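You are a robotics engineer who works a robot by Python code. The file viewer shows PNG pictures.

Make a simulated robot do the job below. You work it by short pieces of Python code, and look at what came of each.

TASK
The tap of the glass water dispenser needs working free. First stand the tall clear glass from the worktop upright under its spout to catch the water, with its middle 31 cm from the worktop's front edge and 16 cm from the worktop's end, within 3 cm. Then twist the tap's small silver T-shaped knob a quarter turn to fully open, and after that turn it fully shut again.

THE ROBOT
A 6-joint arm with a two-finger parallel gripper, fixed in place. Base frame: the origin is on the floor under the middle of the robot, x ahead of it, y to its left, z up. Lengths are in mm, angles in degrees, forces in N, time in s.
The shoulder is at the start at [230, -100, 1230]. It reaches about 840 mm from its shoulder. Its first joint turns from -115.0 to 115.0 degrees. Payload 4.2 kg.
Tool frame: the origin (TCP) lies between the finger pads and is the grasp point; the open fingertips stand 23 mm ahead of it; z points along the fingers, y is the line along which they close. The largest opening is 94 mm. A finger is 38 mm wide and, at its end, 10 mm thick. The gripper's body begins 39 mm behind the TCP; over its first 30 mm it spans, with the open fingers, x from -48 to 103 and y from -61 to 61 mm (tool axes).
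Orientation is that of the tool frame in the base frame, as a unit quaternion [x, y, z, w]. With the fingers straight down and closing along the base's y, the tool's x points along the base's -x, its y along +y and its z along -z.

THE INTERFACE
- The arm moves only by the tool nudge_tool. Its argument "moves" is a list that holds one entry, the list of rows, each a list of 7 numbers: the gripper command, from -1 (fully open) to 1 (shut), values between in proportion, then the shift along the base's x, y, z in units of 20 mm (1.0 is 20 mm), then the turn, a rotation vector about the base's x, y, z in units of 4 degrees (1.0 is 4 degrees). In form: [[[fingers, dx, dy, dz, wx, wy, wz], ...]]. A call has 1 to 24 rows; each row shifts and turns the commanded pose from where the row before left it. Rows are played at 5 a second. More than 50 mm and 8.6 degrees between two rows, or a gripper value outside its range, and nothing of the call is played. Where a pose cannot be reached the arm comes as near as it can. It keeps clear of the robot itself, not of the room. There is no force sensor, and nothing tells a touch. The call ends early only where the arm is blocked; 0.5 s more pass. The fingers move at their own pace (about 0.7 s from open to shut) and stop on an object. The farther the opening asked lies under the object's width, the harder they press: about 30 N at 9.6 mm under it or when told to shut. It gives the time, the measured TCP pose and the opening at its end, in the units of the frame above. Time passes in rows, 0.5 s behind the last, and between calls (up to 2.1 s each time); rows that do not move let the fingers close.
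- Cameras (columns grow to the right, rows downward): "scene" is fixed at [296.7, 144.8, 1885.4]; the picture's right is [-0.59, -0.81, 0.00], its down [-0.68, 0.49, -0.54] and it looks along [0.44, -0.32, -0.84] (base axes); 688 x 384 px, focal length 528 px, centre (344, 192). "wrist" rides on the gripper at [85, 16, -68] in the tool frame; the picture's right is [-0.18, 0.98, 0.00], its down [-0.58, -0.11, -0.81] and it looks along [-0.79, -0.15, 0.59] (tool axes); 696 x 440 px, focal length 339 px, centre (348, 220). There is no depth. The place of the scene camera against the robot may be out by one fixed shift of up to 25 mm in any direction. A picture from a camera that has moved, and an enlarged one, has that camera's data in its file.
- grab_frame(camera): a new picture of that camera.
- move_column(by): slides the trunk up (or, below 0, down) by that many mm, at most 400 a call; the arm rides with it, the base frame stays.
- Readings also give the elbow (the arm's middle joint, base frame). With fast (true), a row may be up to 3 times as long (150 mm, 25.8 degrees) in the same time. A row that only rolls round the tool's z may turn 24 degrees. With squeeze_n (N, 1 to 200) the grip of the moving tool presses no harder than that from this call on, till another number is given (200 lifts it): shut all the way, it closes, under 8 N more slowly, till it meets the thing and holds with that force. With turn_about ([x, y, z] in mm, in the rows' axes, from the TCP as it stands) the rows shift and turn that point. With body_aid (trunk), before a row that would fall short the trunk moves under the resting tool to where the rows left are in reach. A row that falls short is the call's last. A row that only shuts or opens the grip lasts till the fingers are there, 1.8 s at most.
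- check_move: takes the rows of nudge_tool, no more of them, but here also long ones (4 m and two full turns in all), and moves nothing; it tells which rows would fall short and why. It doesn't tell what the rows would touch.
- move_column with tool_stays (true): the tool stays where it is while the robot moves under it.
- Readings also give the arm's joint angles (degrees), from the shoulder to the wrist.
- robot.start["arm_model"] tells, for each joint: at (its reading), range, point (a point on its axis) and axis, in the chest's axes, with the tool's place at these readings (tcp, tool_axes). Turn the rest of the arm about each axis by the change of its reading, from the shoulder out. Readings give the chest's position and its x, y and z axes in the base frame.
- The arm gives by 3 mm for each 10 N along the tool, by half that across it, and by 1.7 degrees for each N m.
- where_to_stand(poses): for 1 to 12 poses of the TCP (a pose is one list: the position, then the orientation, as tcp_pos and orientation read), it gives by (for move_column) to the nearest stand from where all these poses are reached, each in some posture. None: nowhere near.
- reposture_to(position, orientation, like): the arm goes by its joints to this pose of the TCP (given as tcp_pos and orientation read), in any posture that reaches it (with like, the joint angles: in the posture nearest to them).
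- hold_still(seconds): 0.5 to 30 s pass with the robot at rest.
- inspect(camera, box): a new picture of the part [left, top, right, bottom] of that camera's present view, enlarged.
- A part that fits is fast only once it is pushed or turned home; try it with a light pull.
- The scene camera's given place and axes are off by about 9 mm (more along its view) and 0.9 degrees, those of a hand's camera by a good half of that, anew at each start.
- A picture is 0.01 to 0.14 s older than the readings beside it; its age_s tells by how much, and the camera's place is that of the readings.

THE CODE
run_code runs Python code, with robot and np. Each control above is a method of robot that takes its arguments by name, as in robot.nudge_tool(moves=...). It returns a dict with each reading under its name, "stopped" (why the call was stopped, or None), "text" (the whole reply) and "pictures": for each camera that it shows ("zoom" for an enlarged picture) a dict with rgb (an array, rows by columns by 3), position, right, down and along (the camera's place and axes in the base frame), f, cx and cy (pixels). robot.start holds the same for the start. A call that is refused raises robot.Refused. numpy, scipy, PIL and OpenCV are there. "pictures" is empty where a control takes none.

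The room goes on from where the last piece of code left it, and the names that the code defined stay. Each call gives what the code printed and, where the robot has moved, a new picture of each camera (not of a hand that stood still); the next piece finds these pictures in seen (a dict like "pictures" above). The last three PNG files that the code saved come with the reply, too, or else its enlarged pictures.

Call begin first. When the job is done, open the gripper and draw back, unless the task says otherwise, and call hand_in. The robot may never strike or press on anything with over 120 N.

Request:
begin()

```text
The code runs in /workdir/runs/start0.
time: 0.0
tcp_pos: [368.1, 259.1, 1384.0]
orientation: [-0.001, 1.0, 0.0, 0.0]
grip_width: 94.1
joint angles: [-69.1, 6.0, 0.0, 92.9, 0.1, 81.1, 69.0]
elbow: [255.9, -32.5, 1574.0]
trunk travel left (down, up): [-825.0, 165.0]
chest position: [228.9, 0.3, 1229.9]
chest axes: [[1.0, 0.0, 0.0], [0.0, 1.0, 0.0], [0.0, 0.0, 1.0]]
at 0 s; pictures: scene, wrist
```

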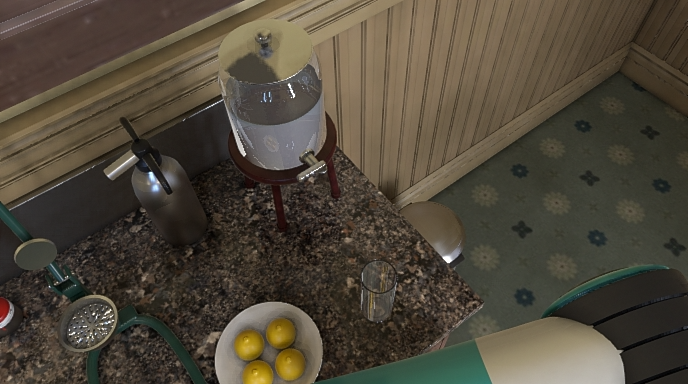

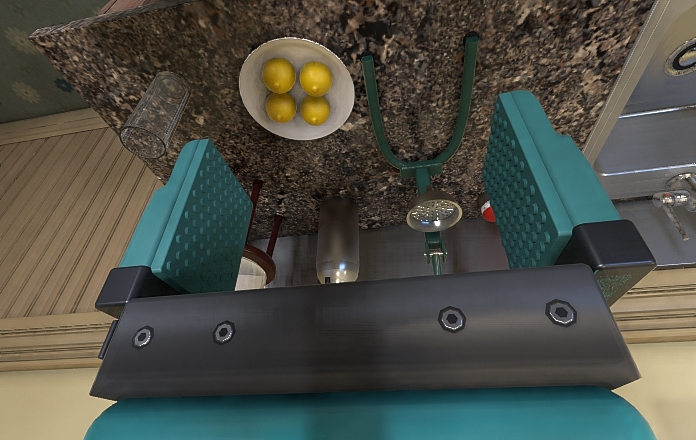

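```python
import numpy as np
from PIL import Image
s=robot.start
for k,v in s.items():
    if k!='pictures': print(k,v)
for c,p in s['pictures'].items():
    print(c,{k:(v if k!='rgb' else v.shape) for k,v in p.items()})
z=robot.inspect(camera='scene',box=[210,100,370,240])
Image.fromarray(z['pictures']['zoom']['rgb']).save('a.png')
print({k:(v if k!='rgb' else v.shape) for k,v in z['pictures']['zoom'].items()})
z=robot.inspect(camera='scene',box=[330,220,500,350])
Image.fromarray(z['pictures']['zoom']['rgb']).save('b.png')
z=robot.inspect(camera='scene',box=[280,135,345,195])
Image.fromarray(z['pictures']['zoom']['rgb']).save('c.png')
```

```text
stopped None
text time: 0.0
tcp_pos: [368.1, 259.1, 1384.0]
orientation: [-0.001, 1.0, 0.0, 0.0]
grip_width: 94.1
joint angles: [-69.1, 6.0, 0.0, 92.9, 0.1, 81.1, 69.0]
elbow: [255.9, -32.5, 1574.0]
trunk travel left (down, up): [-825.0, 165.0]
chest position: [228.9, 0.3, 1229.9]
chest axes: [[1.0, 0.0, 0.0], [0.0, 1.0, 0.0], [0.0, 0.0, 1.0]]
time 0.0
tcp_pos [368.1, 259.1, 1384.0]
orientation [-0.001, 1.0, 0.0, 0.0]
grip_width 94.1
joint angles [-69.1, 6.0, 0.0, 92.9, 0.1, 81.1, 69.0]
elbow [255.9, -32.5, 1574.0]
trunk travel left (down, up) [-825.0, 165.0]
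chest position [228.9, 0.3, 1229.9]
chest axes [[1.0, 0.0, 0.0], [0.0, 1.0, 0.0], [0.0, 0.0, 1.0]]
arm_model {'at': [-69.13, 6.03, 0.0, 92.9, 0.1, 81.07, 69.03], 'range': [[-112.0, 112.0], [-18.0, 155.0], [0.0, 0.0], [2.0, 147.0], [-84.0, 84.0], [-115.0, 115.0], [-172.0, 172.0]], 'point': [[0.0, -100.0, -99.9], [0.0, -100.0, 0.1], [3.9, -89.7, 104.4], [26.0, -31.7, 344.1], [110.4, 189.7, 343.9], [137.3, 259.9, 332.1], [137.3, 259.8, 262.1]], 'axis': [[0.0, 0.0, -1.0], [-0.9344, 0.3562, 0.0], [0.0, 0.0, 0.0], [-0.9344, 0.3562, 0.0], [-0.0552, -0.145, -0.9879], [-0.9338, 0.3578, -0.0003], [0.0003, -0.0001, -1.0]], 'slides': [False, False, False, False, False, False, False], 'tcp': [137.3, 259.8, 155.1], 'tool_axes': [[-1.0, -0.0001, -0.0003], [-0.0001, 1.0, -0.0001], [0.0003, -0.0001, -1.0]]}
scene {'position': array([ 296.7,  144.8, 1885.4]), 'right': array([-0.5892, -0.808 ,  0.    ]), 'down': array([-0.6776,  0.4941, -0.5448]), 'along': array([ 0.4402, -0.321 , -0.8386]), 'f': 527.5, 'cx': 344.0, 'cy': 192.0, 'age_s': 0.104, 'rgb': (384, 688, 3)}
wrist {'position': array([ 281.8,  276.4, 1452.8]), 'right': array([1.833e-01, 9.830e-01, 6.000e-04]), 'down': array([ 0.581 , -0.1089,  0.8065]), 'along': array([ 0.793 , -0.1475, -0.5912]), 'f': 339.4, 'cx': 348.0, 'cy': 220.0, 'age_s': 0.092, 'rgb': (440, 696, 3)}
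{'position': array([ 296.7,  144.8, 1885.4]), 'right': array([-0.5892, -0.808 ,  0.    ]), 'down': array([-0.6776,  0.4941, -0.5448]), 'along': array([ 0.4402, -0.321 , -0.8386]), 'f': 1446.9, 'cx': 492.1, 'cy': 252.3, 'age_s': 0.104, 'rgb': (384, 688, 3)}
at 0 s; pictures: a.png, b.png, c.png
```

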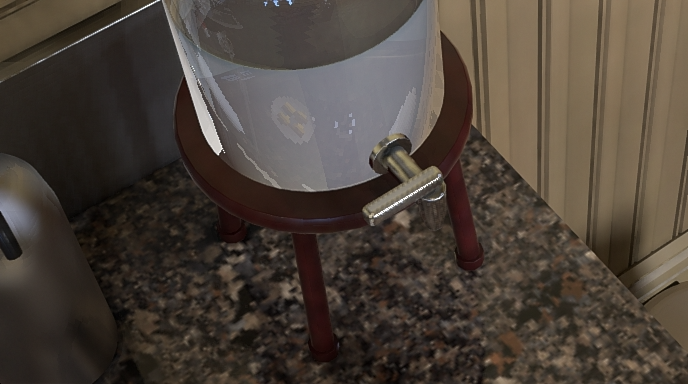

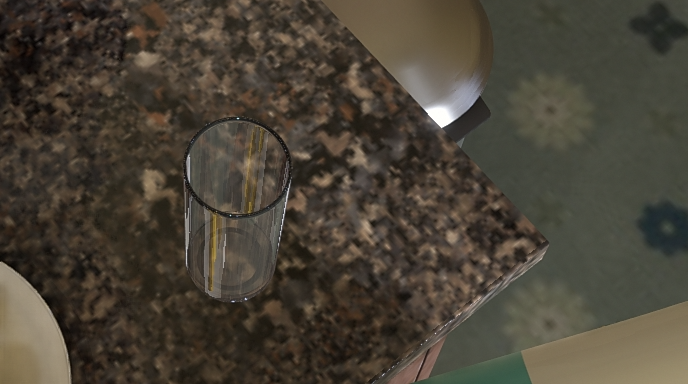

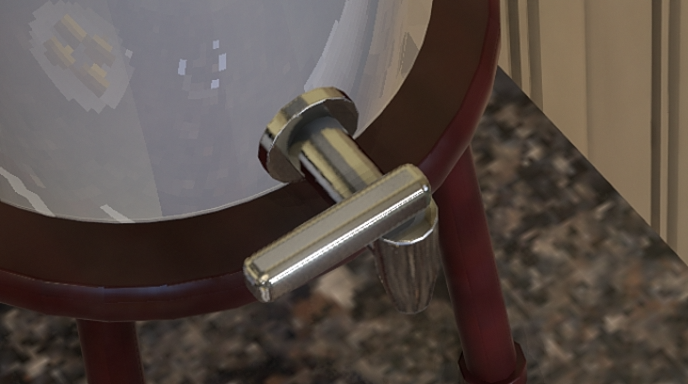

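```python
from scipy.spatial.transform import Rotation as R
import cv2
def ray(p,u,v):
    d=p['along']+p['right']*(u-p['cx'])/p['f']+p['down']*(v-p['cy'])/p['f']
    return np.array(p['position'],float),d/np.linalg.norm(d)
def tri(*rays):
    A=np.zeros((3,3));b=np.zeros(3)
    for o,d in rays:
        M=np.eye(3)-np.outer(d,d);A+=M;b+=M@o
    x=np.linalg.solve(A,b)
    return x,[round(float(np.linalg.norm(np.cross(x-o,d))),1) for o,d in rays]
def onz(p,u,v,z):
    o,d=ray(p,u,v);return o+d*(z-o[2])/d[2]
def proj(p,X):
    d=np.array(X,float)-p['position'];w=d@p['along']
    return np.array([p['cx']+p['f']*(d@p['right'])/w,p['cy']+p['f']*(d@p['down'])/w]).T
np.set_printoptions(precision=1,suppress=True)
S0=robot.start['pictures']['scene'];W0=robot.start['pictures']['wrist']
print('corner',tri(ray(S0,483,304),ray(W0,30,36)))
print('glass top',tri(ray(S0,379,276),ray(W0,143,141)))
print('glass bot',tri(ray(S0,377,307),ray(W0,172,89)))
print('lemon',tri(ray(S0,281,332),ray(W0,280,106)))
print('lemon',tri(ray(S0,290,363),ray(W0,278,75)))
print('lemon',tri(ray(S0,249,345),ray(W0,315,110)))
z=robot.inspect(camera='wrist',box=[10,0,250,190])
Image.fromarray(z['pictures']['zoom']['rgb']).save('a.png')
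```

```text
corner (array([ 456.5, -321.1,  845.3]), [6.3, 6.3])
glass top (array([ 579.8, -128.4, 1016.6]), [9.1, 9.1])
glass bot (array([ 579.7, -130.3,  864.6]), [12.1, 12.1])
lemon (array([646.2,  60. , 876.3]), [14.8, 14.8])
lemon (array([588.6,  76.6, 866.8]), [14.2, 14.2])
lemon (array([653.6, 127.2, 896.8]), [17.2, 17.2])
at 0 s; pictures: a.png
```

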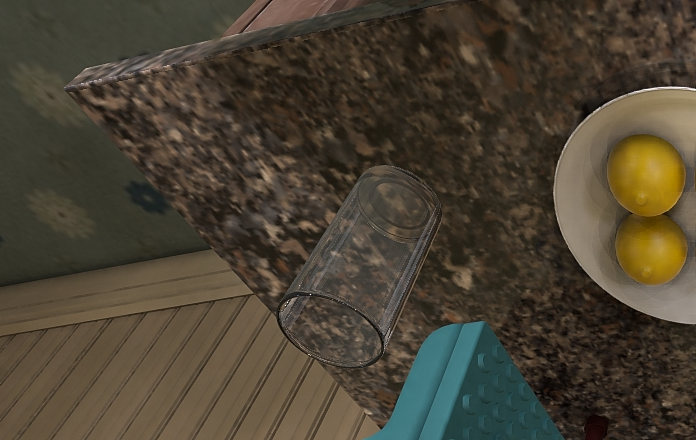

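```python
state={'r':robot.start,'g':-1.0}
def pose():
    r=state['r'];return np.array(r['tcp_pos'],float),R.from_quat(r['orientation'])
def rows_to(p1,R1=None,g=None,step=25,ang=5,p0=None,R0=None):
    if p0 is None:p0,R0=pose()
    if R1 is None:R1=R0
    if g is None:g=state['g']
    d=np.array(p1,float)-p0;w=np.degrees((R1*R0.inv()).as_rotvec())
    n=max(1,int(np.ceil(max(np.linalg.norm(d)/step,np.linalg.norm(w)/ang))))
    return [[float(g)]+[float(x) for x in d/n/20]+[float(x) for x in w/n/4] for i in range(n)]
def play(rows,**kw):
    for i in range(0,len(rows),24):
        r=robot.nudge_tool(moves=[rows[i:i+24]],**kw);state['r']=r;state['g']=rows[i:i+24][-1][0]
        if r['stopped']:
            print('STOPPED',r['stopped'],r['text']);break
    return r
def show():
    r=state['r'];p,Rr=pose()
    print('t',r['time'],'tcp',p,'q',r['orientation'],'grip',r['grip_width'],'j',r['joint angles'],'elbow',r['elbow'],'chest',r['chest position'])
def go(p1,R1=None,g=None,step=25,ang=5,**kw):
    r=play(rows_to(p1,R1,g,step,ang),**kw);show();return r
def grab(c='wrist'):
    return robot.grab_frame(camera=c)['pictures'][c]
def zoom(c,box):
    return robot.inspect(camera=c,box=box)['pictures']['zoom']
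def save(p,n):Image.fromarray(p['rgb']).save(n)
Rdown=R.from_quat([0,1,0,0])
print(robot.check_move(moves=[rows_to([368,20,1384],Rdown)])['text'])
r=go([368,20,1384],Rdown)
print(r['text'],r['pictures'].keys())
W1=grab();save(W1,'a.png')
```

```text
would fall short: row 7, 8, 9, 10 (row 7: joint 2 at its end (1 is at the shoulder); short by 4.0 mm and 0.0 degrees; no clear posture reaches the last pose from here; it does with the tool turned by [-11.0, 11.0, 0.0] degrees about the base axes; with body_aid the robot looks for a place from which the rows are in reach)
t 1.9 tcp [ 368.1   97.1 1384.9] q [-0.002, 1.0, 0.001, 0.0] grip 94.1 j [-55.0, -17.9, 0.0, 116.9, -0.3, 81.0, 55.2] elbow [188.6, -159.7, 1576.1] chest [229.0, 0.3, 1229.9]
time: 1.9
tcp_pos: [368.1, 97.1, 1384.9]
orientation: [-0.002, 1.0, 0.001, 0.0]
grip_width: 94.1
joint angles: [-55.0, -17.9, 0.0, 116.9, -0.3, 81.0, 55.2]
elbow: [188.6, -159.7, 1576.1]
out of reach, approached as far as the arm can: row 7 (row 7: joint 2 at its end (1 is at the shoulder); short by 4.0 mm and 0.0 degrees)
joints allow a turn about the tool's z of: [120.0, -230.0]
trunk travel left (down, up): [-825.0, 165.0]
chest position: [229.0, 0.3, 1229.9]
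chest axes: [[1.0, 0.0001, -0.0001], [-0.0001, 1.0, 0.0], [0.0001, 0.0, 1.0]] dict_keys([])
at 2 s; pictures: scene, wrist, a.png
```

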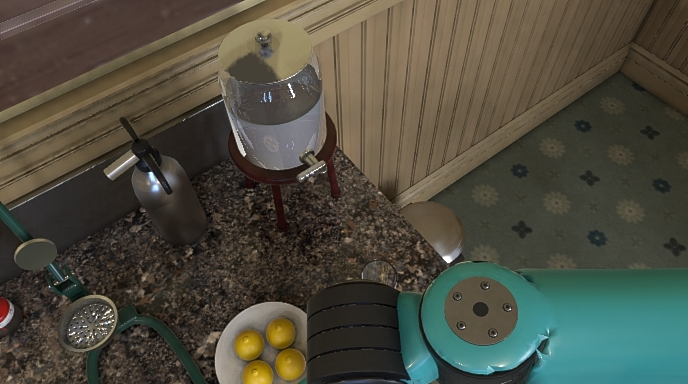

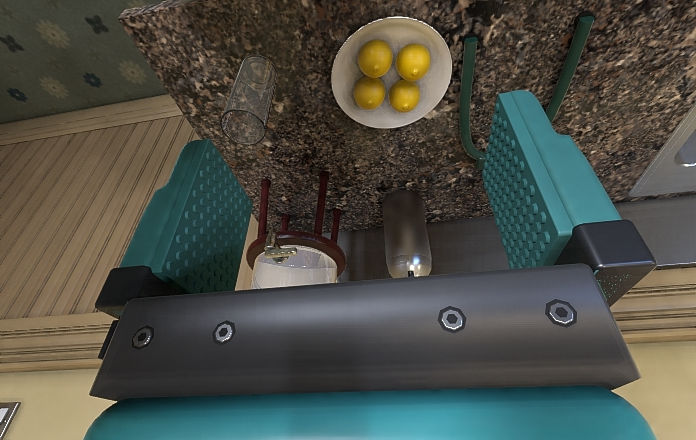

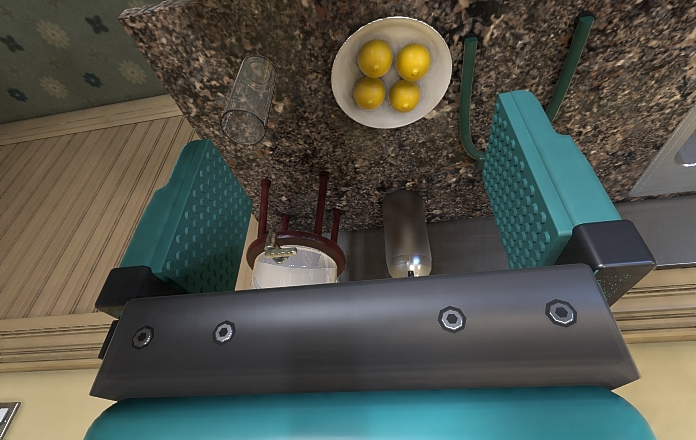

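```python
def match(A,B,ratio=0.75,up=2):
    sift=cv2.SIFT_create(contrastThreshold=0.02)
    ga=cv2.resize(cv2.cvtColor(A['rgb'],cv2.COLOR_RGB2GRAY),None,fx=up,fy=up,interpolation=cv2.INTER_CUBIC)
    gb=cv2.resize(cv2.cvtColor(B['rgb'],cv2.COLOR_RGB2GRAY),None,fx=up,fy=up,interpolation=cv2.INTER_CUBIC)
    ka,da=sift.detectAndCompute(ga,None);kb,db=sift.detectAndCompute(gb,None)
    m=cv2.BFMatcher().knnMatch(da,db,k=2)
    out=[]
    for a,b in m:
        if a.distance<ratio*b.distance:
            pa=(np.array(ka[a.queryIdx].pt)+0.5)/up;pb=(np.array(kb[a.trainIdx].pt)+0.5)/up
            out.append((*pa,*pb))
    return np.array(out)
M=match(W0,W1)
P=[]
for m in M:
    if np.hypot(m[0]-m[2],m[1]-m[3])<5: continue
    x,e=tri(ray(W0,*m[:2]),ray(W1,*m[2:]))
    if e[0]<4:P.append([*x,e[0]])
P=np.array(P);print(len(P))
Q=P[(P[:,2]>800)&(P[:,2]<950)]
print(np.percentile(Q[:,2],[10,25,50,75,90]),len(Q),np.median(Q[:,3]))
print('corner',tri(ray(W1,119,16),ray(W0,31,37)))
print('glass top',tri(ray(W1,243,127),ray(W0,143,141)))
print('glass bot',tri(ray(W1,256,72),ray(W0,172,89)))
print('knob',tri(ray(W1,281,253),ray(S0,311,170)))
am=robot.start['arm_model']
AT=np.array(am['at']);PT=np.array(am['point']);AX=np.array(am['axis']);RG=np.array(am['range'])
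def fk(q,chest=np.array([229,0.3,1229.9]),allp=False):
    Rm=np.eye(3);t=np.zeros(3);pts=[]
    for i in range(7):
        pts.append(Rm@PT[i]+t+chest)
        if np.linalg.norm(AX[i])<0.5: continue
        Ri=R.from_rotvec(AX[i]/np.linalg.norm(AX[i])*np.radians(q[i]-AT[i])).as_matrix()
        t=t+Rm@(PT[i]-Ri@PT[i]);Rm=Rm@Ri
    p=Rm@np.array(am['tcp'])+t+chest
    Ro=R.from_matrix(Rm@np.array(am['tool_axes']).T)
    return (p,Ro,np.array(pts)) if allp else (p,Ro)
print(fk(state['r']['joint angles'])[0],fk(state['r']['joint angles'])[1].as_quat())
save(zoom('wrist',[220,160,380,300]),'a.png')
```

```text
2233
[899.5 900.8 903.3 905.5 906.8] 2162 0.5
corner (array([ 450. , -277.1,  888.1]), [1.4, 1.4])
glass top (array([ 567.4,  -96.7, 1047.1]), [0.6, 0.6])
glass bot (array([ 572.5, -103.5,  894.4]), [2.1, 2.1])
knob (array([ 753.5, -104.6, 1152.4]), [12.3, 12.3])
[ 365.7   96.6 1384.7] [-0.  1.  0. -0.]
at 2 s; pictures: a.png
```

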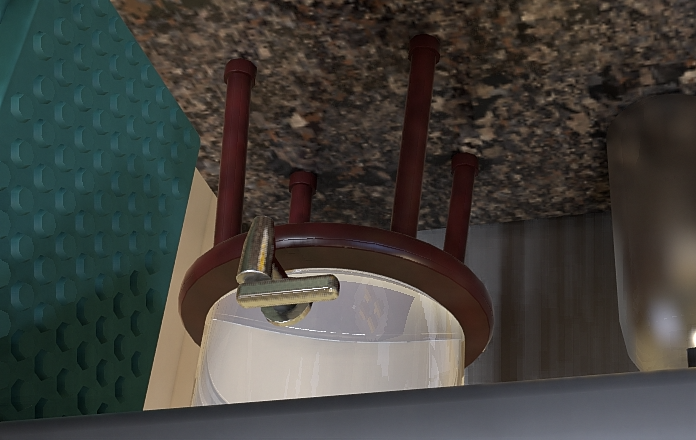

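```python
def chk(p1,R1=None,**kw):
    t=robot.check_move(moves=[rows_to(p1,R1,step=50,ang=8)])['text'];print(t);return t
chk([520,60,1360],Rdown)
go([520,60,1360],Rdown)
W2=grab();save(W2,'a.png')
chk([540,-110,1330],Rdown)
go([540,-110,1330],Rdown)
W3=grab();save(W3,'b.png')
```

```text
every row is in reach
t 3.8 tcp [ 519.5   58.2 1359.3] q [-0.001, 1.0, 0.001, 0.0] grip 94.1 j [-28.5, -2.4, 0.0, 107.2, -0.3, 75.2, 28.7] elbow [248.8, -91.7, 1577.4] chest [228.9, 0.3, 1230.0]
every row is in reach
t 5.7 tcp [ 539.9 -109.5 1330. ] q [0.004, 1.0, -0.003, 0.0] grip 94.1 j [1.5, -4.8, 0.0, 115.3, 0.7, 69.4, -1.7] elbow [237.8, -97.0, 1584.0] chest [228.9, 0.2, 1229.9]
at 6 s; pictures: scene, wrist, a.png, b.png
```

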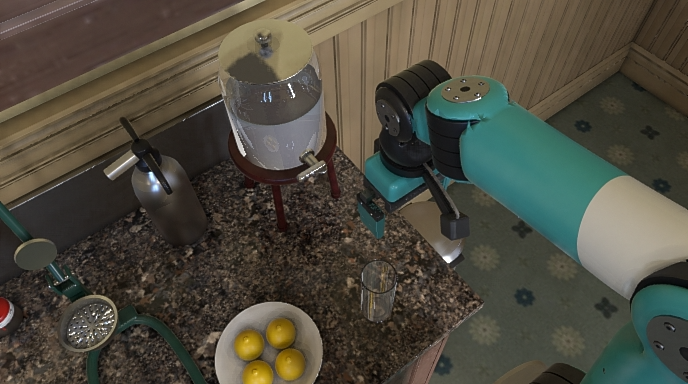

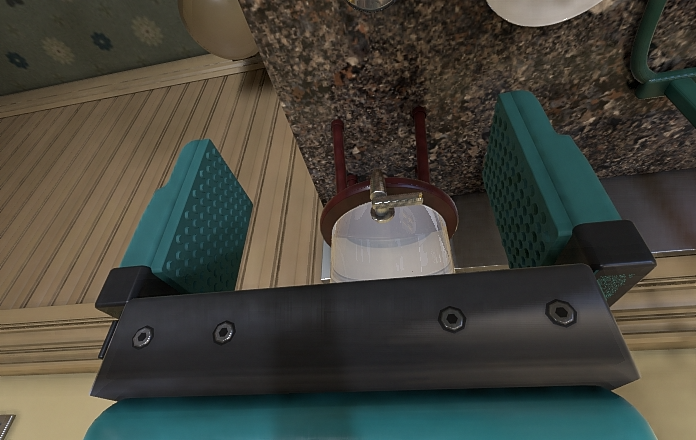

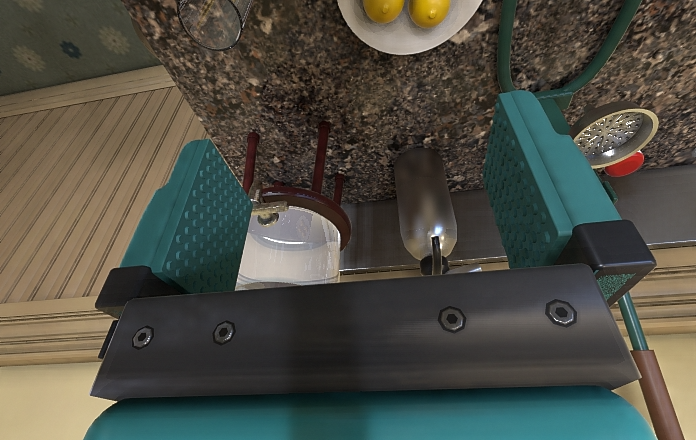

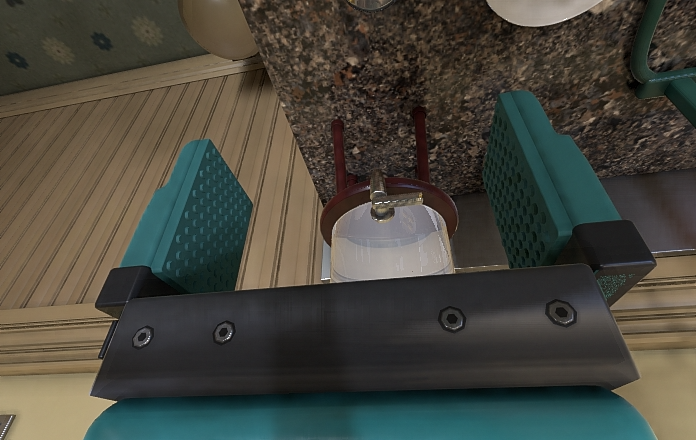

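```python
Z3=zoom('wrist',[340,160,450,235]);save(Z3,'a.png')
go([620,-110,1270],Rdown)
W4=grab()
K=np.array([760,-105,1150.])
def zat(p,X,h=45,c='wrist'):
    u,v=proj(p,X);H,W=p['rgb'].shape[:2];w=h*W/H
    return zoom(c,[int(max(0,u-w)),int(max(0,v-h)),int(min(W,u+w)),int(min(H,v+h))])
Z4=zat(W4,K,55);save(Z4,'b.png')
```

```text
t 7.1 tcp [ 619.4 -110.4 1269.7] q [-0.001, 1.0, 0.001, 0.0] grip 94.1 j [1.4, 10.9, 0.0, 108.3, -0.1, 60.9, -1.4] elbow [332.4, -103.9, 1567.2] chest [228.9, 0.3, 1230.0]
at 7 s; pictures: scene, wrist, a.png, b.png
```

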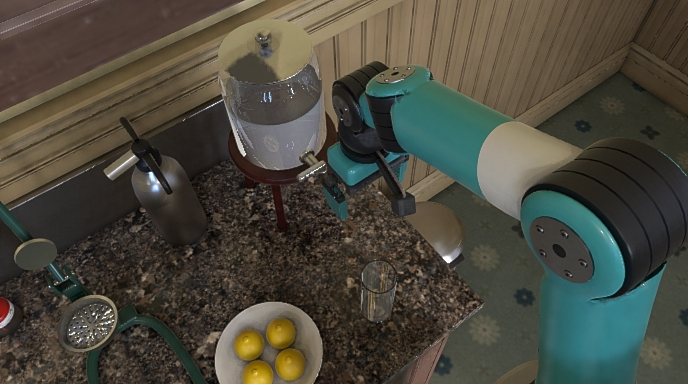

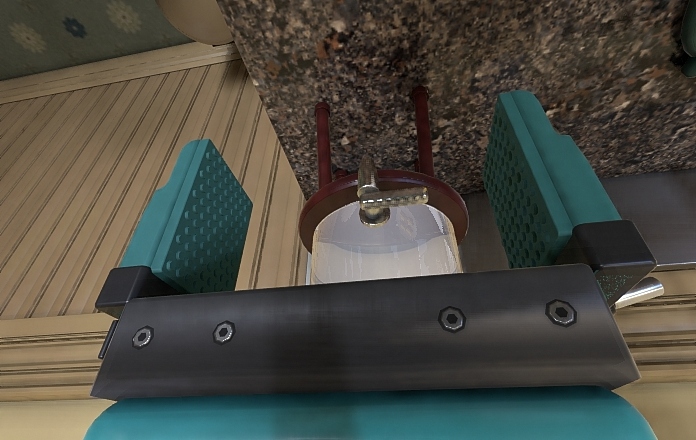

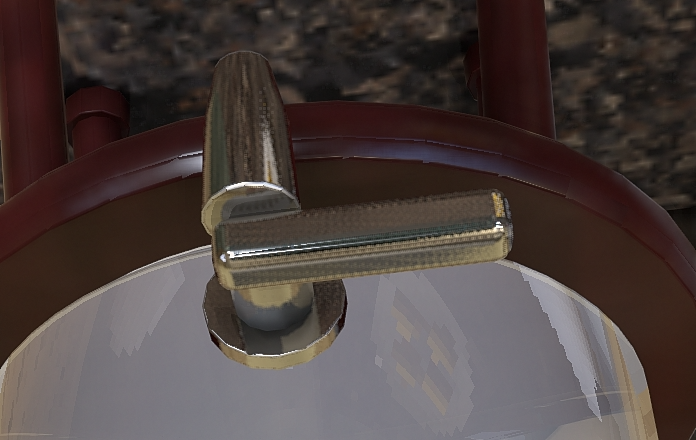

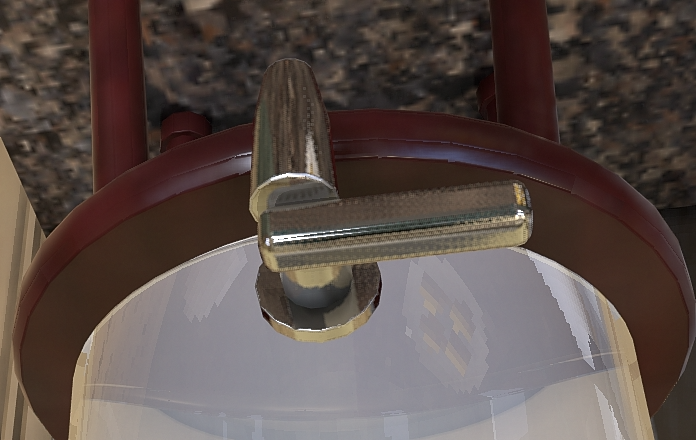

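```python
def Rz(a):return R.from_euler('z',a,degrees=True)
def Ry(a):return R.from_euler('y',a,degrees=True)
def Rx(a):return R.from_euler('x',a,degrees=True)
chk([660,20,1240],Rz(-40)*Rdown)
go([630,-40,1260],Rz(-20)*Rdown)
go([660,20,1240],Rz(-40)*Rdown)
W5=grab();Z5=zat(W5,K+[0,0,-10],60);save(Z5,'a.png')
```

```text
every row is in reach
t 8.4 tcp [ 630.3  -37.2 1260.8] q [0.174, 0.985, -0.003, -0.002] grip 94.1 j [-9.1, 14.0, 0.0, 106.0, 0.7, 60.3, 28.5] elbow [346.3, -81.9, 1561.2] chest [228.9, 0.2, 1229.9]
t 9.7 tcp [ 660.9   18.7 1241.1] q [0.343, 0.939, 0.002, 0.001] grip 94.1 j [-15.5, 21.2, 0.0, 99.3, -0.2, 59.4, 55.8] elbow [386.6, -57.1, 1543.9] chest [228.9, 0.2, 1229.9]
at 10 s; pictures: scene, wrist, a.png
```

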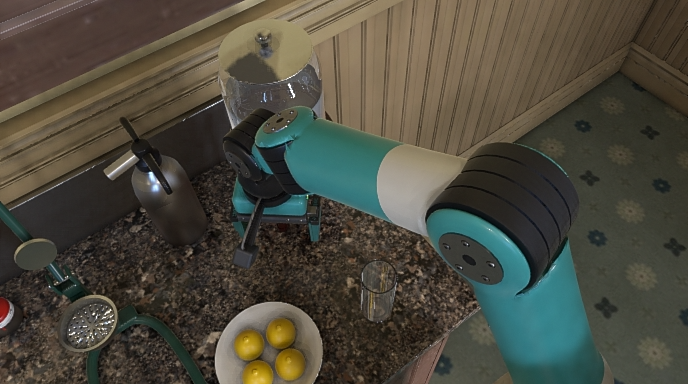

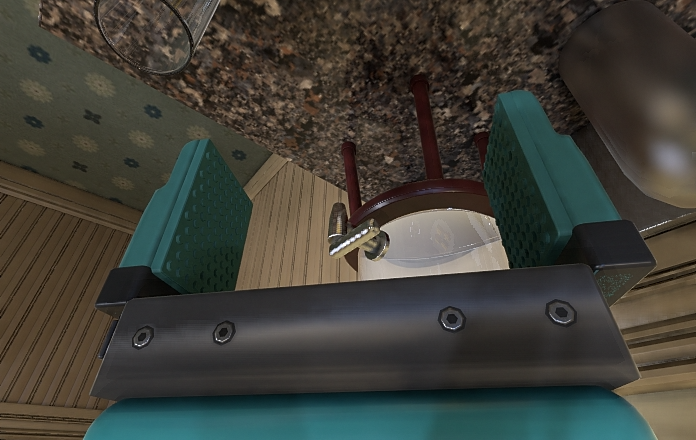

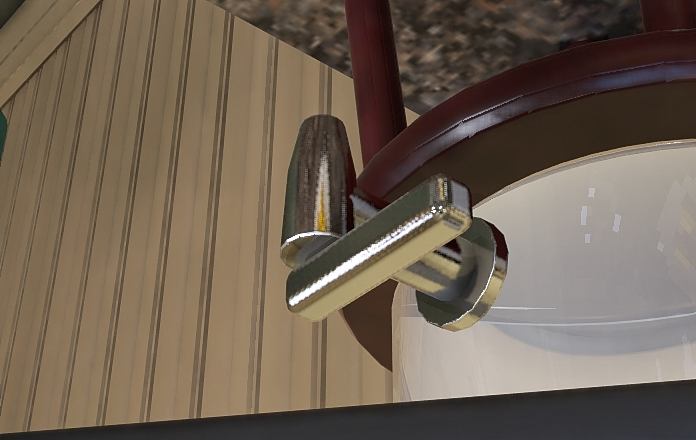

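```python
go([620,-100,1250],Rz(0)*Rdown)
chk([650,-200,1220],Rz(45)*Rdown)
go([650,-200,1220],Rz(45)*Rdown)
W6=grab();Z6=zat(W6,K+[0,0,-10],65);save(Z6,'a.png')
```

```text
t 11.9 tcp [ 620.1  -99.8 1248.2] q [0.0, 1.0, 0.001, -0.001] grip 94.1 j [0.1, 12.3, 0.0, 110.6, -0.2, 57.1, 0.0] elbow [338.5, -99.0, 1559.2] chest [229.0, 0.3, 1229.9]
every row is in reach
t 14.4 tcp [ 649.8 -200.1 1221.9] q [-0.386, 0.922, 0.0, 0.006] grip 94.1 j [13.7, 20.1, 0.0, 104.8, -0.5, 54.5, -58.6] elbow [382.2, -138.1, 1547.0] chest [229.0, 0.3, 1229.9]
at 14 s; pictures: scene, wrist, a.png
```

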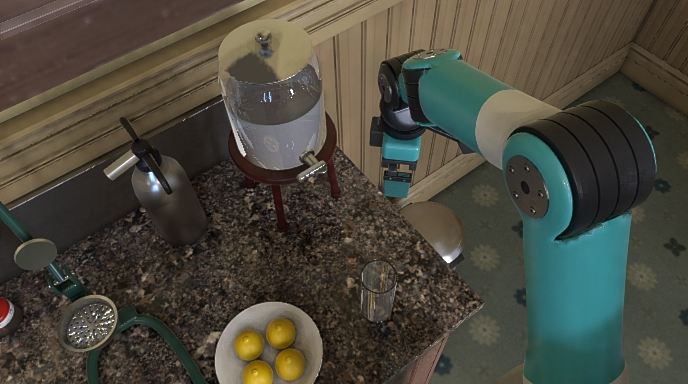

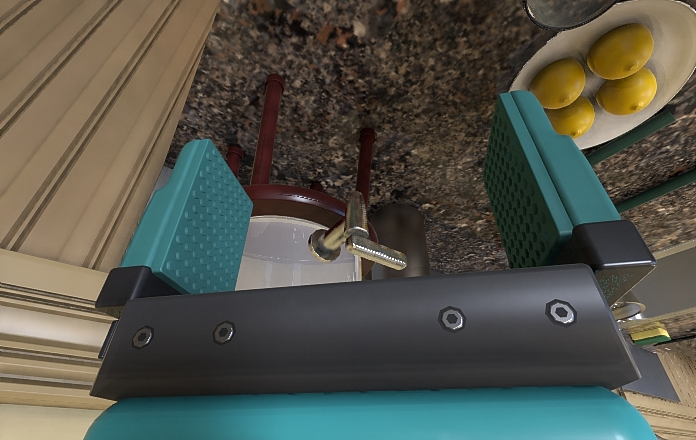

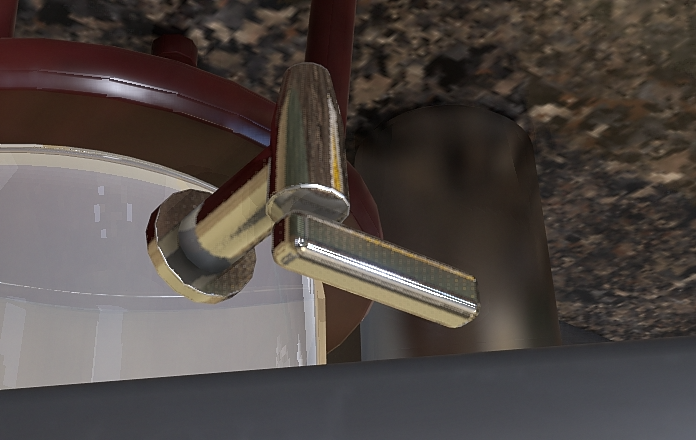

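```python
from scipy.optimize import least_squares
def corr(p,x):
    Rc=np.array([p['right'],p['down'],p['along']]).T
    U,_,Vt=np.linalg.svd(Rc);Rc=U@Vt
    q=dict(p);q['position']=np.array(p['position'])+Rc@x[:3]
    Rn=Rc@R.from_rotvec(np.radians(x[3:6])).as_matrix()
    q['right'],q['down'],q['along']=Rn.T
    return q
def rays(p,uv):
    d=p['along']+np.outer((uv[:,0]-p['cx'])/p['f'],p['right'])+np.outer((uv[:,1]-p['cy'])/p['f'],p['down'])
    return d/np.linalg.norm(d,axis=1)[:,None]
def onzs(p,uv,z):
    d=rays(p,uv);return p['position']+d*((z-p['position'][2])/d[:,2])[:,None]
Ws=[W0,W1,W2,W3,W4,W5,W6]
pairs=[]
def addpair(A,B,th=15):
    M=match(A,B)
    if len(M)==0:return
    a=onzs(A,M[:,:2],903);b=onzs(B,M[:,2:],903)
    ok=(np.linalg.norm(a-b,axis=1)<th)&(a[:,0]>470)&(a[:,0]<1000)&(a[:,1]>-260)&(a[:,1]<600)
    M=M[ok]
    if len(M)>20:
        H,inl=cv2.findHomography(M[:,:2],M[:,2:],cv2.RANSAC,1.0)
        M=M[inl[:,0]>0]
        if len(M)>150:M=M[np.random.choice(len(M),150,replace=False)]
        return (A,B,M)
for i in range(7):
    for j in range(i+1,7):
        pr=addpair(Ws[i],Ws[j])
        if pr:pairs.append(pr);print(i,j,len(pr[2]),end=' | ')
def res(x):
    out=[]
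    for A,B,M in pairs:
        out.append((onzs(corr(A,x),M[:,:2],x[6])-onzs(corr(B,x),M[:,2:],x[6]))[:,:2].ravel())
    out.append(x[:3]/3*5);out.append(x[3:6]/0.3*5)
    return np.concatenate(out)
x0=np.array([0,0,0,0,0,0,903.])
sol=least_squares(res,x0,loss='soft_l1')
np.set_printoptions(precision=2,suppress=True)
print();print(sol.x,np.std(res(x0)),np.std(res(sol.x)))
XC=sol.x
def C(p):return corr(p,XC)
for nm,pts in {'spout top':[(Z3,251,213),(Z4,294,204),(Z5,315,255),(Z6,308,207)],
 'spout tip':[(Z3,241,68),(Z4,287,76),(Z5,322,130),(Z6,307,78)],
 'flange':[(Z3,276,310),(Z4,318,286),(Z5,455,275),(Z6,205,245)],
 'bar tip':[(Z3,510,225),(Z4,530,213),(Z5,455,203),(Z6,470,303)],
 'bar root':[(Z3,215,256),(Z4,262,240),(Z5,303,292),(Z6,285,240)]}.items():
    print(nm,tri(*[ray(C(p),u,v) for p,u,v in pts]))
```

```text
0 1 150 | 0 2 150 | 0 3 19 | 0 5 91 | 1 2 150 | 1 3 150 | 1 4 150 | 1 5 150 | 1 6 94 | 2 3 150 | 2 4 150 | 2 5 150 | 2 6 150 | 3 4 150 | 3 5 150 | 3 6 150 | 4 5 150 | 4 6 150 | 5 6 150 | 
[  -0.33 -126.34   86.01   -0.65   -0.34    0.05  757.92] 2.798546396267541 3.669749418001926
spout top (array([ 758.94, -119.11,  990.68]), [1.0, 1.0, 1.2, 1.3])
spout tip (array([ 759.5 , -119.08,  950.75]), [0.9, 0.5, 0.7, 1.0])
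flange (array([ 806.95, -119.13,  978.39]), [1.4, 0.8, 1.2, 1.3])
bar tip (array([ 759.36,  -69.17, 1001.01]), [0.9, 1.0, 1.1, 1.3])
bar root (array([ 759.81, -125.76,  999.66]), [0.1, 0.1, 1.5, 1.6])
at 14 s; pictures: none, as the robot has not moved
```

```python
def res(x):
    out=[]
    for A,B,M in pairs:
        e=(onzs(corr(A,x),M[:,:2],x[6])-onzs(corr(B,x),M[:,2:],x[6]))[:,:2].ravel()
        out.append(e/np.sqrt(len(e))/1.0)
    out.append(x[:3]/3);out.append(x[3:6]/0.4)
    return np.concatenate(out)
sol=least_squares(res,x0)
print(sol.x,np.sum(res(x0)**2),np.sum(res(sol.x)**2))
XC=sol.x
TAP={'spout top':[(Z3,251,213),(Z4,294,204),(Z5,315,255),(Z6,308,207)],
 'spout tip':[(Z3,241,68),(Z4,287,76),(Z5,322,130),(Z6,307,78)],
 'flange':[(Z3,276,310),(Z4,318,286),(Z5,455,275),(Z6,205,245)],
 'bar tip':[(Z3,510,225),(Z4,530,213),(Z5,455,203),(Z6,470,303)],
 'bar root':[(Z3,215,256),(Z4,262,240),(Z5,303,292),(Z6,285,240)]}
for nm,pts in TAP.items():
    print(nm,tri(*[ray(C(p),u,v) for p,u,v in pts]),tri(*[ray(p,u,v) for p,u,v in pts]))
print('glass top',tri(ray(C(W1),243,127),ray(C(W0),143,141),ray(C(W2),210,15),ray(C(W5),146,25)))
# top-down mosaic
def ortho(p,z,x0=400,x1=1050,y0=-350,y1=300,s=1.2):
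    xs=np.arange(x1,x0,-1/s);ys=np.arange(y1,y0,-1/s)
    X,Y=np.meshgrid(xs,ys,indexing='ij')
    uv=proj(p,np.c_[X.ravel(),Y.ravel(),np.full(X.size,z)])-0.5
    return cv2.remap(p['rgb'],uv[:,0].reshape(X.shape).astype('f'),uv[:,1].reshape(X.shape).astype('f'),cv2.INTER_LINEAR)
zt=XC[6]
for nm,p,pts in [('W0',W0,[(32,39),(110,125),(160,180)]),('W1',W1,[(120,17),(185,118)]),('W3',W3,[(245,20),(268,76),(325,205)]),('W4',W4,[(232,40),(303,197)])]:
    print(nm,[onz(C(p),u,v,zt) for u,v in pts])
Image.fromarray(ortho(C(W1),zt)).save('a.png')
Image.fromarray(ortho(C(W3),zt)).save('b.png')
```

```text
[ -1.    -2.42  -2.73  -0.42  -0.32  -0.11 908.68] 150.51214441491894 32.454645097192824
spout top (array([ 758.57, -119.71, 1142.59]), [1.5, 1.0, 1.2, 1.3]) (array([ 759.25, -116.91, 1142.63]), [1.8, 1.2, 1.2, 1.5])
spout tip (array([ 759.12, -119.77, 1102.62]), [1.3, 0.5, 0.7, 0.8]) (array([ 759.75, -116.82, 1102.78]), [1.8, 0.8, 1.5, 1.1])
flange (array([ 806.45, -119.67, 1130.11]), [1.7, 0.7, 1.2, 1.4]) (array([ 806.64, -116.69, 1130.01]), [1.9, 0.8, 1.2, 2.1])
bar tip (array([ 758.88,  -69.95, 1152.87]), [1.4, 0.8, 1.1, 1.3]) (array([ 759.17,  -67.64, 1153.32]), [1.8, 1.0, 1.7, 2.0])
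bar root (array([ 759.46, -126.32, 1151.57]), [0.4, 0.5, 1.5, 1.3]) (array([ 760.19, -123.49, 1151.51]), [0.8, 1.0, 0.6, 0.4])
glass top (array([ 561.13,  -95.63, 1054.4 ]), [2.4, 0.8, 0.9, 3.7])
W0 [array([ 447.23, -266.75,  908.68]), array([ 616.81, -270.24,  908.68]), array([ 778.9 , -273.3 ,  908.68])]
W1 [array([ 443.23, -268.44,  908.68]), array([ 627.04, -276.12,  908.68])]
W3 [array([ 634.28, -274.87,  908.68]), array([ 717.63, -275.38,  908.68]), array([1047.68, -268.21,  908.68])]
W4 [array([ 711.52, -276.53,  908.68]), array([1021.4 , -278.22,  908.68])]
at 14 s; pictures: a.png, b.png
```

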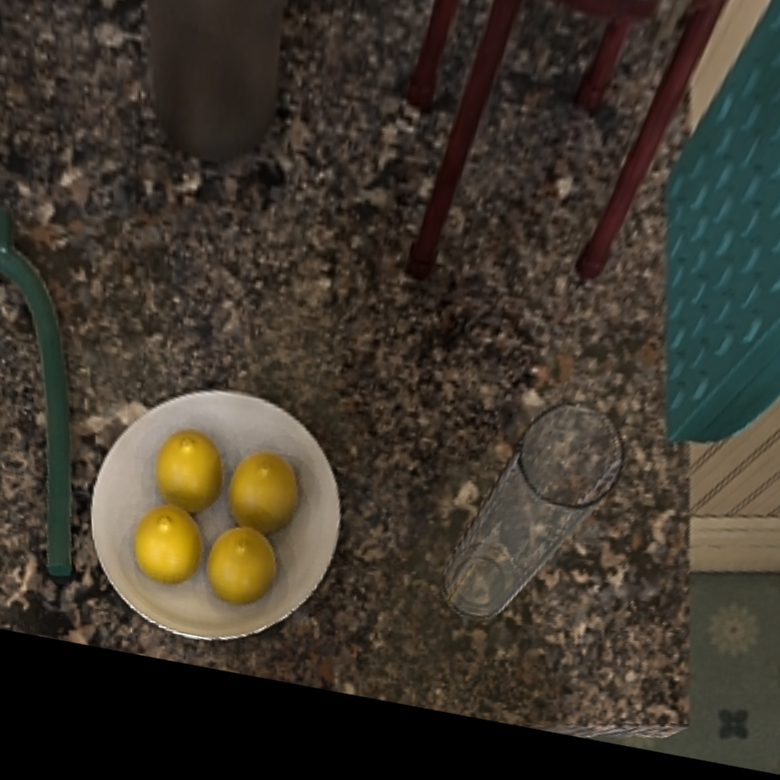

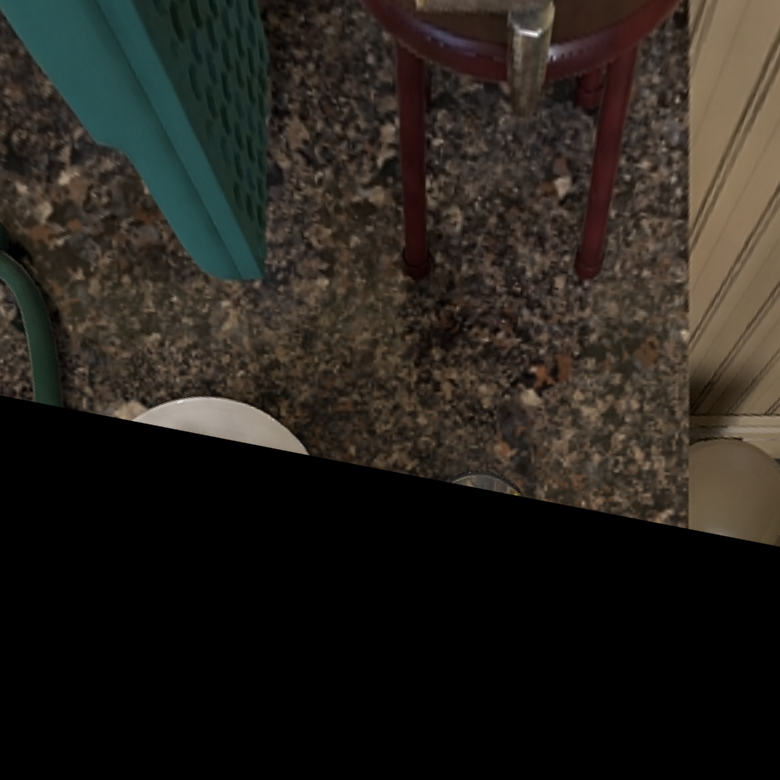

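```python
def ik(p,Rt,cz=1230,q0=None,tries=12):
    idx=[0,1,3,4,5,6];lo=RG[idx,0]+1e-3;hi=RG[idx,1]-1e-3
    ch=np.array([229,0.3,cz]);sols=[]
    def f(x):
        q=np.zeros(7);q[idx]=x;pp,RR=fk(q,ch)
        return np.r_[pp-p,np.degrees((RR*Rt.inv()).as_rotvec())*3]
    rng=np.random.default_rng(0)
    for t in range(tries):
        s=np.clip(np.array(q0)[idx],lo,hi) if (q0 is not None and t==0) else rng.uniform(lo,hi)
        r=least_squares(f,s,bounds=(lo,hi),max_nfev=40)
        if r.cost<1:
            q=np.zeros(7);q[idx]=r.x
            if not any(np.abs(q-o).max()<3 for o in sols):sols.append(q)
            if q0 is not None:break
    return sols
def side(yaw,pitch,roll=0):
    # tool z heads at yaw, pitched down by pitch; roll 0 = camera below
    return Rz(yaw)*Ry(-(90-pitch))*Rdown*Rz(roll)
print(side(0,20).as_matrix())
np.set_printoptions(precision=0,suppress=True)
for yaw in [0,30]:
  for pitch in [10,20,30]:
    Rt=side(yaw,pitch);a=Rz(yaw).apply([1,0,0])
    for cz in [1230,1130,1000,850]:
        g=np.array([565,-100,1015.])
        o=[ik(x,Rt,cz,tries=4) for x in (g-a*70,g,np.array([755,-119,1015.]))]
        print(yaw,pitch,cz,[x[0] if x else None for x in o])
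np.set_printoptions(precision=1,suppress=True)
```

```text
[[-0.34  0.    0.94]
 [ 0.    1.    0.  ]
 [-0.94  0.   -0.34]]
0 10 1230 [None, None, array([ 16.,  74.,   0., 115., -84., -75., -87.])]
0 10 1130 [None, None, array([  9.,  47.,   0., 127., -30., -71., -31.])]
0 10 1000 [None, None, array([  5.,  24.,   0., 128.,  -8., -52.,  -7.])]
0 10 850 [None, None, array([  4.,   7.,   0., 118.,  -4., -25.,  -3.])]
0 20 1230 [None, None, array([  7.,  58.,   0., 120., -17., -68., -18.])]
0 20 1130 [None, None, array([  5.,  41.,   0., 126.,  -8., -57.,  -9.])]
0 20 1000 [None, None, array([  4.,  21.,   0., 126.,  -5., -36.,  -4.])]
0 20 850 [None, None, array([  4.,   6.,   0., 113.,  -4.,  -9.,  -2.])]
0 30 1230 [None, None, array([  4.,  54.,   0., 120.,  -6., -54.,  -7.])]
0 30 1130 [None, None, array([  4.,  37.,   0., 124.,  -4., -42.,  -5.])]
0 30 1000 [None, None, array([  4.,  19.,   0., 122.,  -3., -20.,  -3.])]
0 30 850 [None, None, array([  4.,   6.,   0., 107.,  -3.,   7.,  -1.])]
30 10 1230 [None, None, array([ 27.,  73.,   0., 107., -78., -33., -83.])]
30 10 1130 [None, None, array([ 27.,  56.,   0., 116., -73., -31., -74.])]
30 10 1000 [None, None, array([ 26.,  35.,   0., 118., -63., -24., -54.])]
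30 10 850 [None, array([ 46.,  -8.,   0., 144., -73.,  -3., -43.]), array([ 25.,  17.,   0., 108., -55., -10., -28.])]
30 20 1230 [None, None, array([ 25.,  66.,   0., 110., -64., -31., -72.])]
30 20 1130 [None, None, array([ 24.,  49.,   0., 117., -59., -26., -62.])]
30 20 1000 [None, None, array([ 24.,  29.,   0., 117., -52., -16., -44.])]
30 20 850 [array([ 67., -15.,   0., 143., -83.,  20., -41.]), array([ 43., -13.,   0., 138., -65.,   7., -34.]), array([ 23.,  15.,   0., 104., -49.,   2., -23.])]
30 30 1230 [None, None, array([ 22.,  59.,   0., 112., -50., -27., -60.])]
30 30 1130 [None, None, array([ 21.,  43.,   0., 116., -46., -19., -51.])]
30 30 1000 [None, None, array([ 21.,  26.,   0., 114., -43.,  -5., -36.])]
30 30 850 [array([ 62., -18.,   0., 137., -76.,  27., -33.]), array([ 38., -15.,   0., 132., -57.,  17., -26.]), array([ 21.,  14.,   0.,  98., -44.,  15., -18.])]
at 14 s; pictures: none, as the robot has not moved
```

```python
import time
def marg(q):
    idx=[0,1,3,4,5,6];return float(np.min(np.minimum(q[idx]-RG[idx,0],RG[idx,1]-q[idx])))
np.set_printoptions(precision=0,suppress=True)
t0=time.time()
for yaw in [0,20,35,50]:
  for pitch in [15,25]:
    Rt=side(yaw,pitch);a=Rz(yaw).apply([1,0,0])
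    for cz in [900,800,720,650]:
        g=np.array([565,-100,1018.])
        q0=np.array([yaw,-5,0,120,-yaw,10,-yaw/2])
        o=[ik(x,Rt,cz,q0=q0,tries=1) for x in (g-a*40+[0,0,40],g-a*40,g-a*5,np.array([755,-119,1018.]))]
        if o[2]:print(yaw,pitch,cz,[(x[0],round(marg(x[0]))) if x else None for x in o[1:]],bool(o[0]))
print(time.time()-t0)
np.set_printoptions(precision=1,suppress=True)
```

```text
20 25 900 [None, (array([ 35., -16.,   0., 146., -48.,  -0., -31.]), 1), (array([ 18.,  13.,   0., 112., -34.,  -4., -20.]), 31)] False
20 25 650 [None, (array([ 39., -18.,   0.,  94., -66.,  31.,  14.]), 0), (array([ 19.,  12.,   0.,  63., -45.,  36.,  12.]), 30)] False
35 15 900 [None, (array([ 47.,  -2.,   0., 146., -73.,   3., -54.]), 1), (array([ 26.,  22.,   0., 108., -58.,  -6., -34.]), 26)] True
35 15 800 [None, (array([ 48., -12.,   0., 130., -77.,  10., -28.]), 6), (array([ 26.,  16.,   0.,  95., -58.,   4., -18.]), 26)] False
35 15 720 [None, (array([ 48., -13.,   0., 113., -81.,  14., -10.]), 3), (array([ 26.,  15.,   0.,  80., -60.,  13.,  -4.]), 24)] False
35 25 900 [(array([ 54.,  -8.,   0., 144., -71.,  17., -48.]), 3), (array([ 43.,  -7.,   0., 141., -64.,  10., -44.]), 6), (array([ 24.,  19.,   0., 104., -51.,   5., -28.]), 33)] True
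35 25 800 [(array([ 55., -14.,   0., 125., -81.,  23., -23.]), 3), (array([ 44., -13.,   0., 124., -71.,  20., -21.]), 5), (array([ 24.,  15.,   0.,  89., -55.,  17., -13.]), 29)] False
35 25 720 [None, (array([ 45., -13.,   0., 106., -79.,  24.,  -3.]), 5), (array([ 25.,  17.,   0.,  71., -61.,  26.,   2.]), 23)] False
50 15 900 [None, (array([ 48.,   7.,   0., 138., -82.,  15., -57.]), 2), (array([ 29.,  30.,   0.,  96., -73.,   6., -35.]), 11)] False
50 25 900 [(array([ 53.,   2.,   0., 134., -80.,  26., -52.]), 4), (array([ 45.,   2.,   0., 134., -75.,  21., -49.]), 9), (array([ 28.,  27.,   0.,  93., -67.,  16., -31.]), 17)] True
7.243991374969482
at 14 s; pictures: none, as the robot has not moved
```

```python
G=np.array([565,-100,1000.])
chk([520,-170,1150],Rz(20)*Rdown)
go([520,-170,1150],Rz(20)*Rdown)
W7=grab();Z7=zat(W7,G,100);save(Z7,'a.png')
chk([520,-40,1150],Rz(-20)*Rdown)
go([520,-40,1150],Rz(-20)*Rdown)
W8=grab();Z8=zat(W8,G,100);save(Z8,'b.png')
```

```text
every row is in reach
t 16.1 tcp [ 520.9 -170.9 1149.4] q [-0.168, 0.986, -0.002, -0.001] grip 94.1 j [13.4, 10.6, 0.0, 136.6, 0.3, 32.8, -33.0] elbow [329.1, -122.7, 1569.3] chest [229.0, 0.3, 1229.9]
every row is in reach
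t 18.2 tcp [ 521.5  -39.  1149.1] q [0.173, 0.985, 0.001, -0.003] grip 94.1 j [-11.6, 10.3, 0.0, 136.9, -0.4, 33.1, 31.7] elbow [327.6, -77.6, 1567.1] chest [229.0, 0.2, 1229.9]
at 18 s; pictures: scene, wrist, a.png, b.png
```

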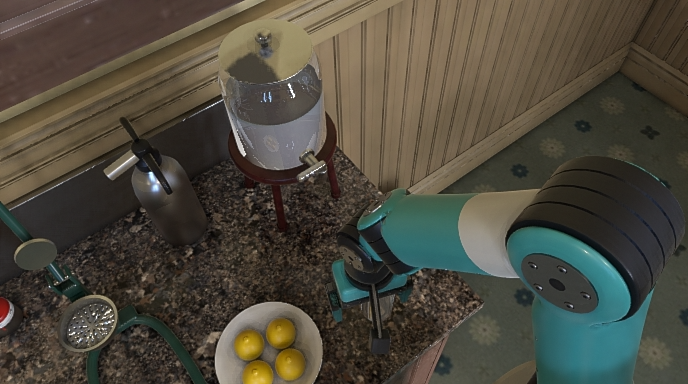

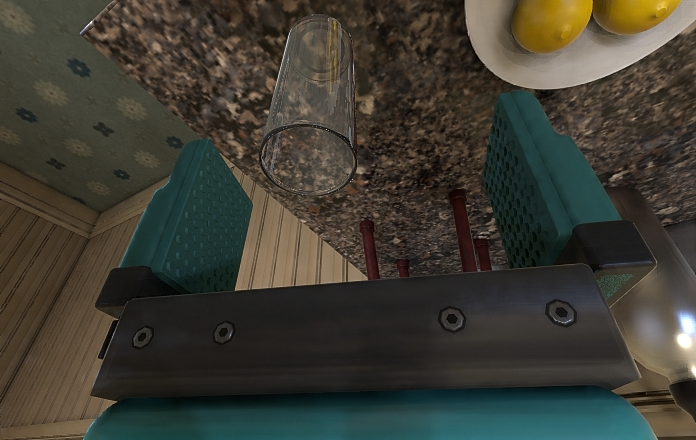

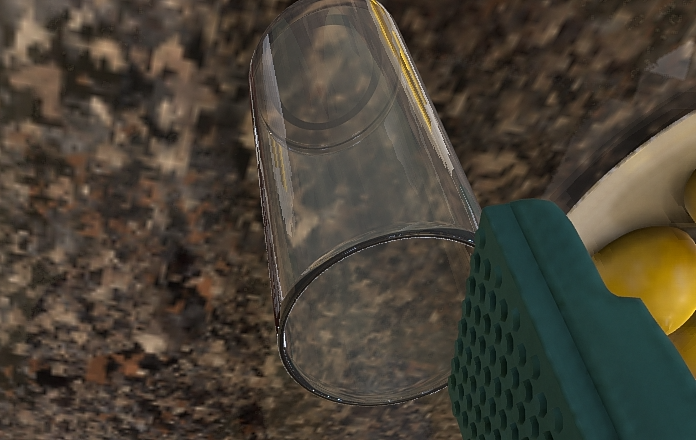

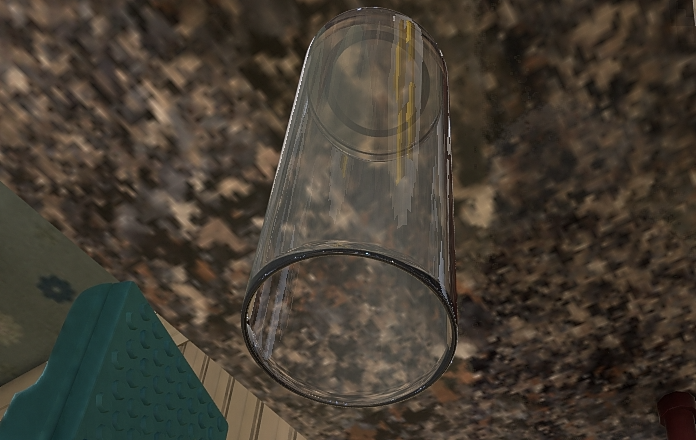

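```python
for Wn in (W7,W8):
    for Wo in Ws:
        pr=addpair(Wo,Wn)
        if pr:pairs.append(pr)
    Ws.append(Wn)
sol=least_squares(res,XC);print(sol.x,np.sum(res(sol.x)**2),len(pairs));XC=sol.x
def fitcirc(obs,x0):
    def f(x):
        return np.concatenate([np.linalg.norm(onzs(C(p),np.array(uv,float),x[2])[:,:2]-x[:2],axis=1)-x[3] for p,uv in obs])
    r=least_squares(f,x0);return r.x,np.abs(r.fun).max()
rim=[(Z8,[(241,320),(350,407),(458,330),(345,248),(275,262),(430,385),(270,378),(420,272)]),
     (Z7,[(277,342),(380,405),(310,391),(430,228),(320,270),(440,393)])]
print(fitcirc(rim,[565,-100,1055,31]))
def circ(c,r,n=60):
    t=np.linspace(0,2*np.pi,n);return np.c_[c[0]+r*np.cos(t),c[1]+r*np.sin(t),np.full(n,c[2])]
def draw(p,polys,name,cc=True):
    im=p['rgb'].copy();q=C(p) if cc else p
    for P in polys:
        uv=proj(q,P)-0.5;cv2.polylines(im,[np.round(uv*16).astype(np.int32)],False,(255,0,0),1,cv2.LINE_AA,4)
    Image.fromarray(im).save(name)
gx,_=fitcirc(rim,[565,-100,1055,31])
draw(Z8,[circ(gx[:3],gx[3]),circ([gx[0],gx[1],XC[6]],gx[3])],'a.png')
draw(Z7,[circ(gx[:3],gx[3]),circ([gx[0],gx[1],XC[6]],gx[3])],'b.png')
print('corner',onz(C(W8),82,34,XC[6]))
```

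```text
[  0.3  -1.7  -2.   -0.3  -0.4  -0.3 908.3] 56.66528463913512 34
(array([ 564.7,  -96.9, 1057.4,   32.3]), np.float64(0.7689770734976236))
corner [ 446.7 -271.9  908.3]
at 18 s; pictures: a.png, b.png
```

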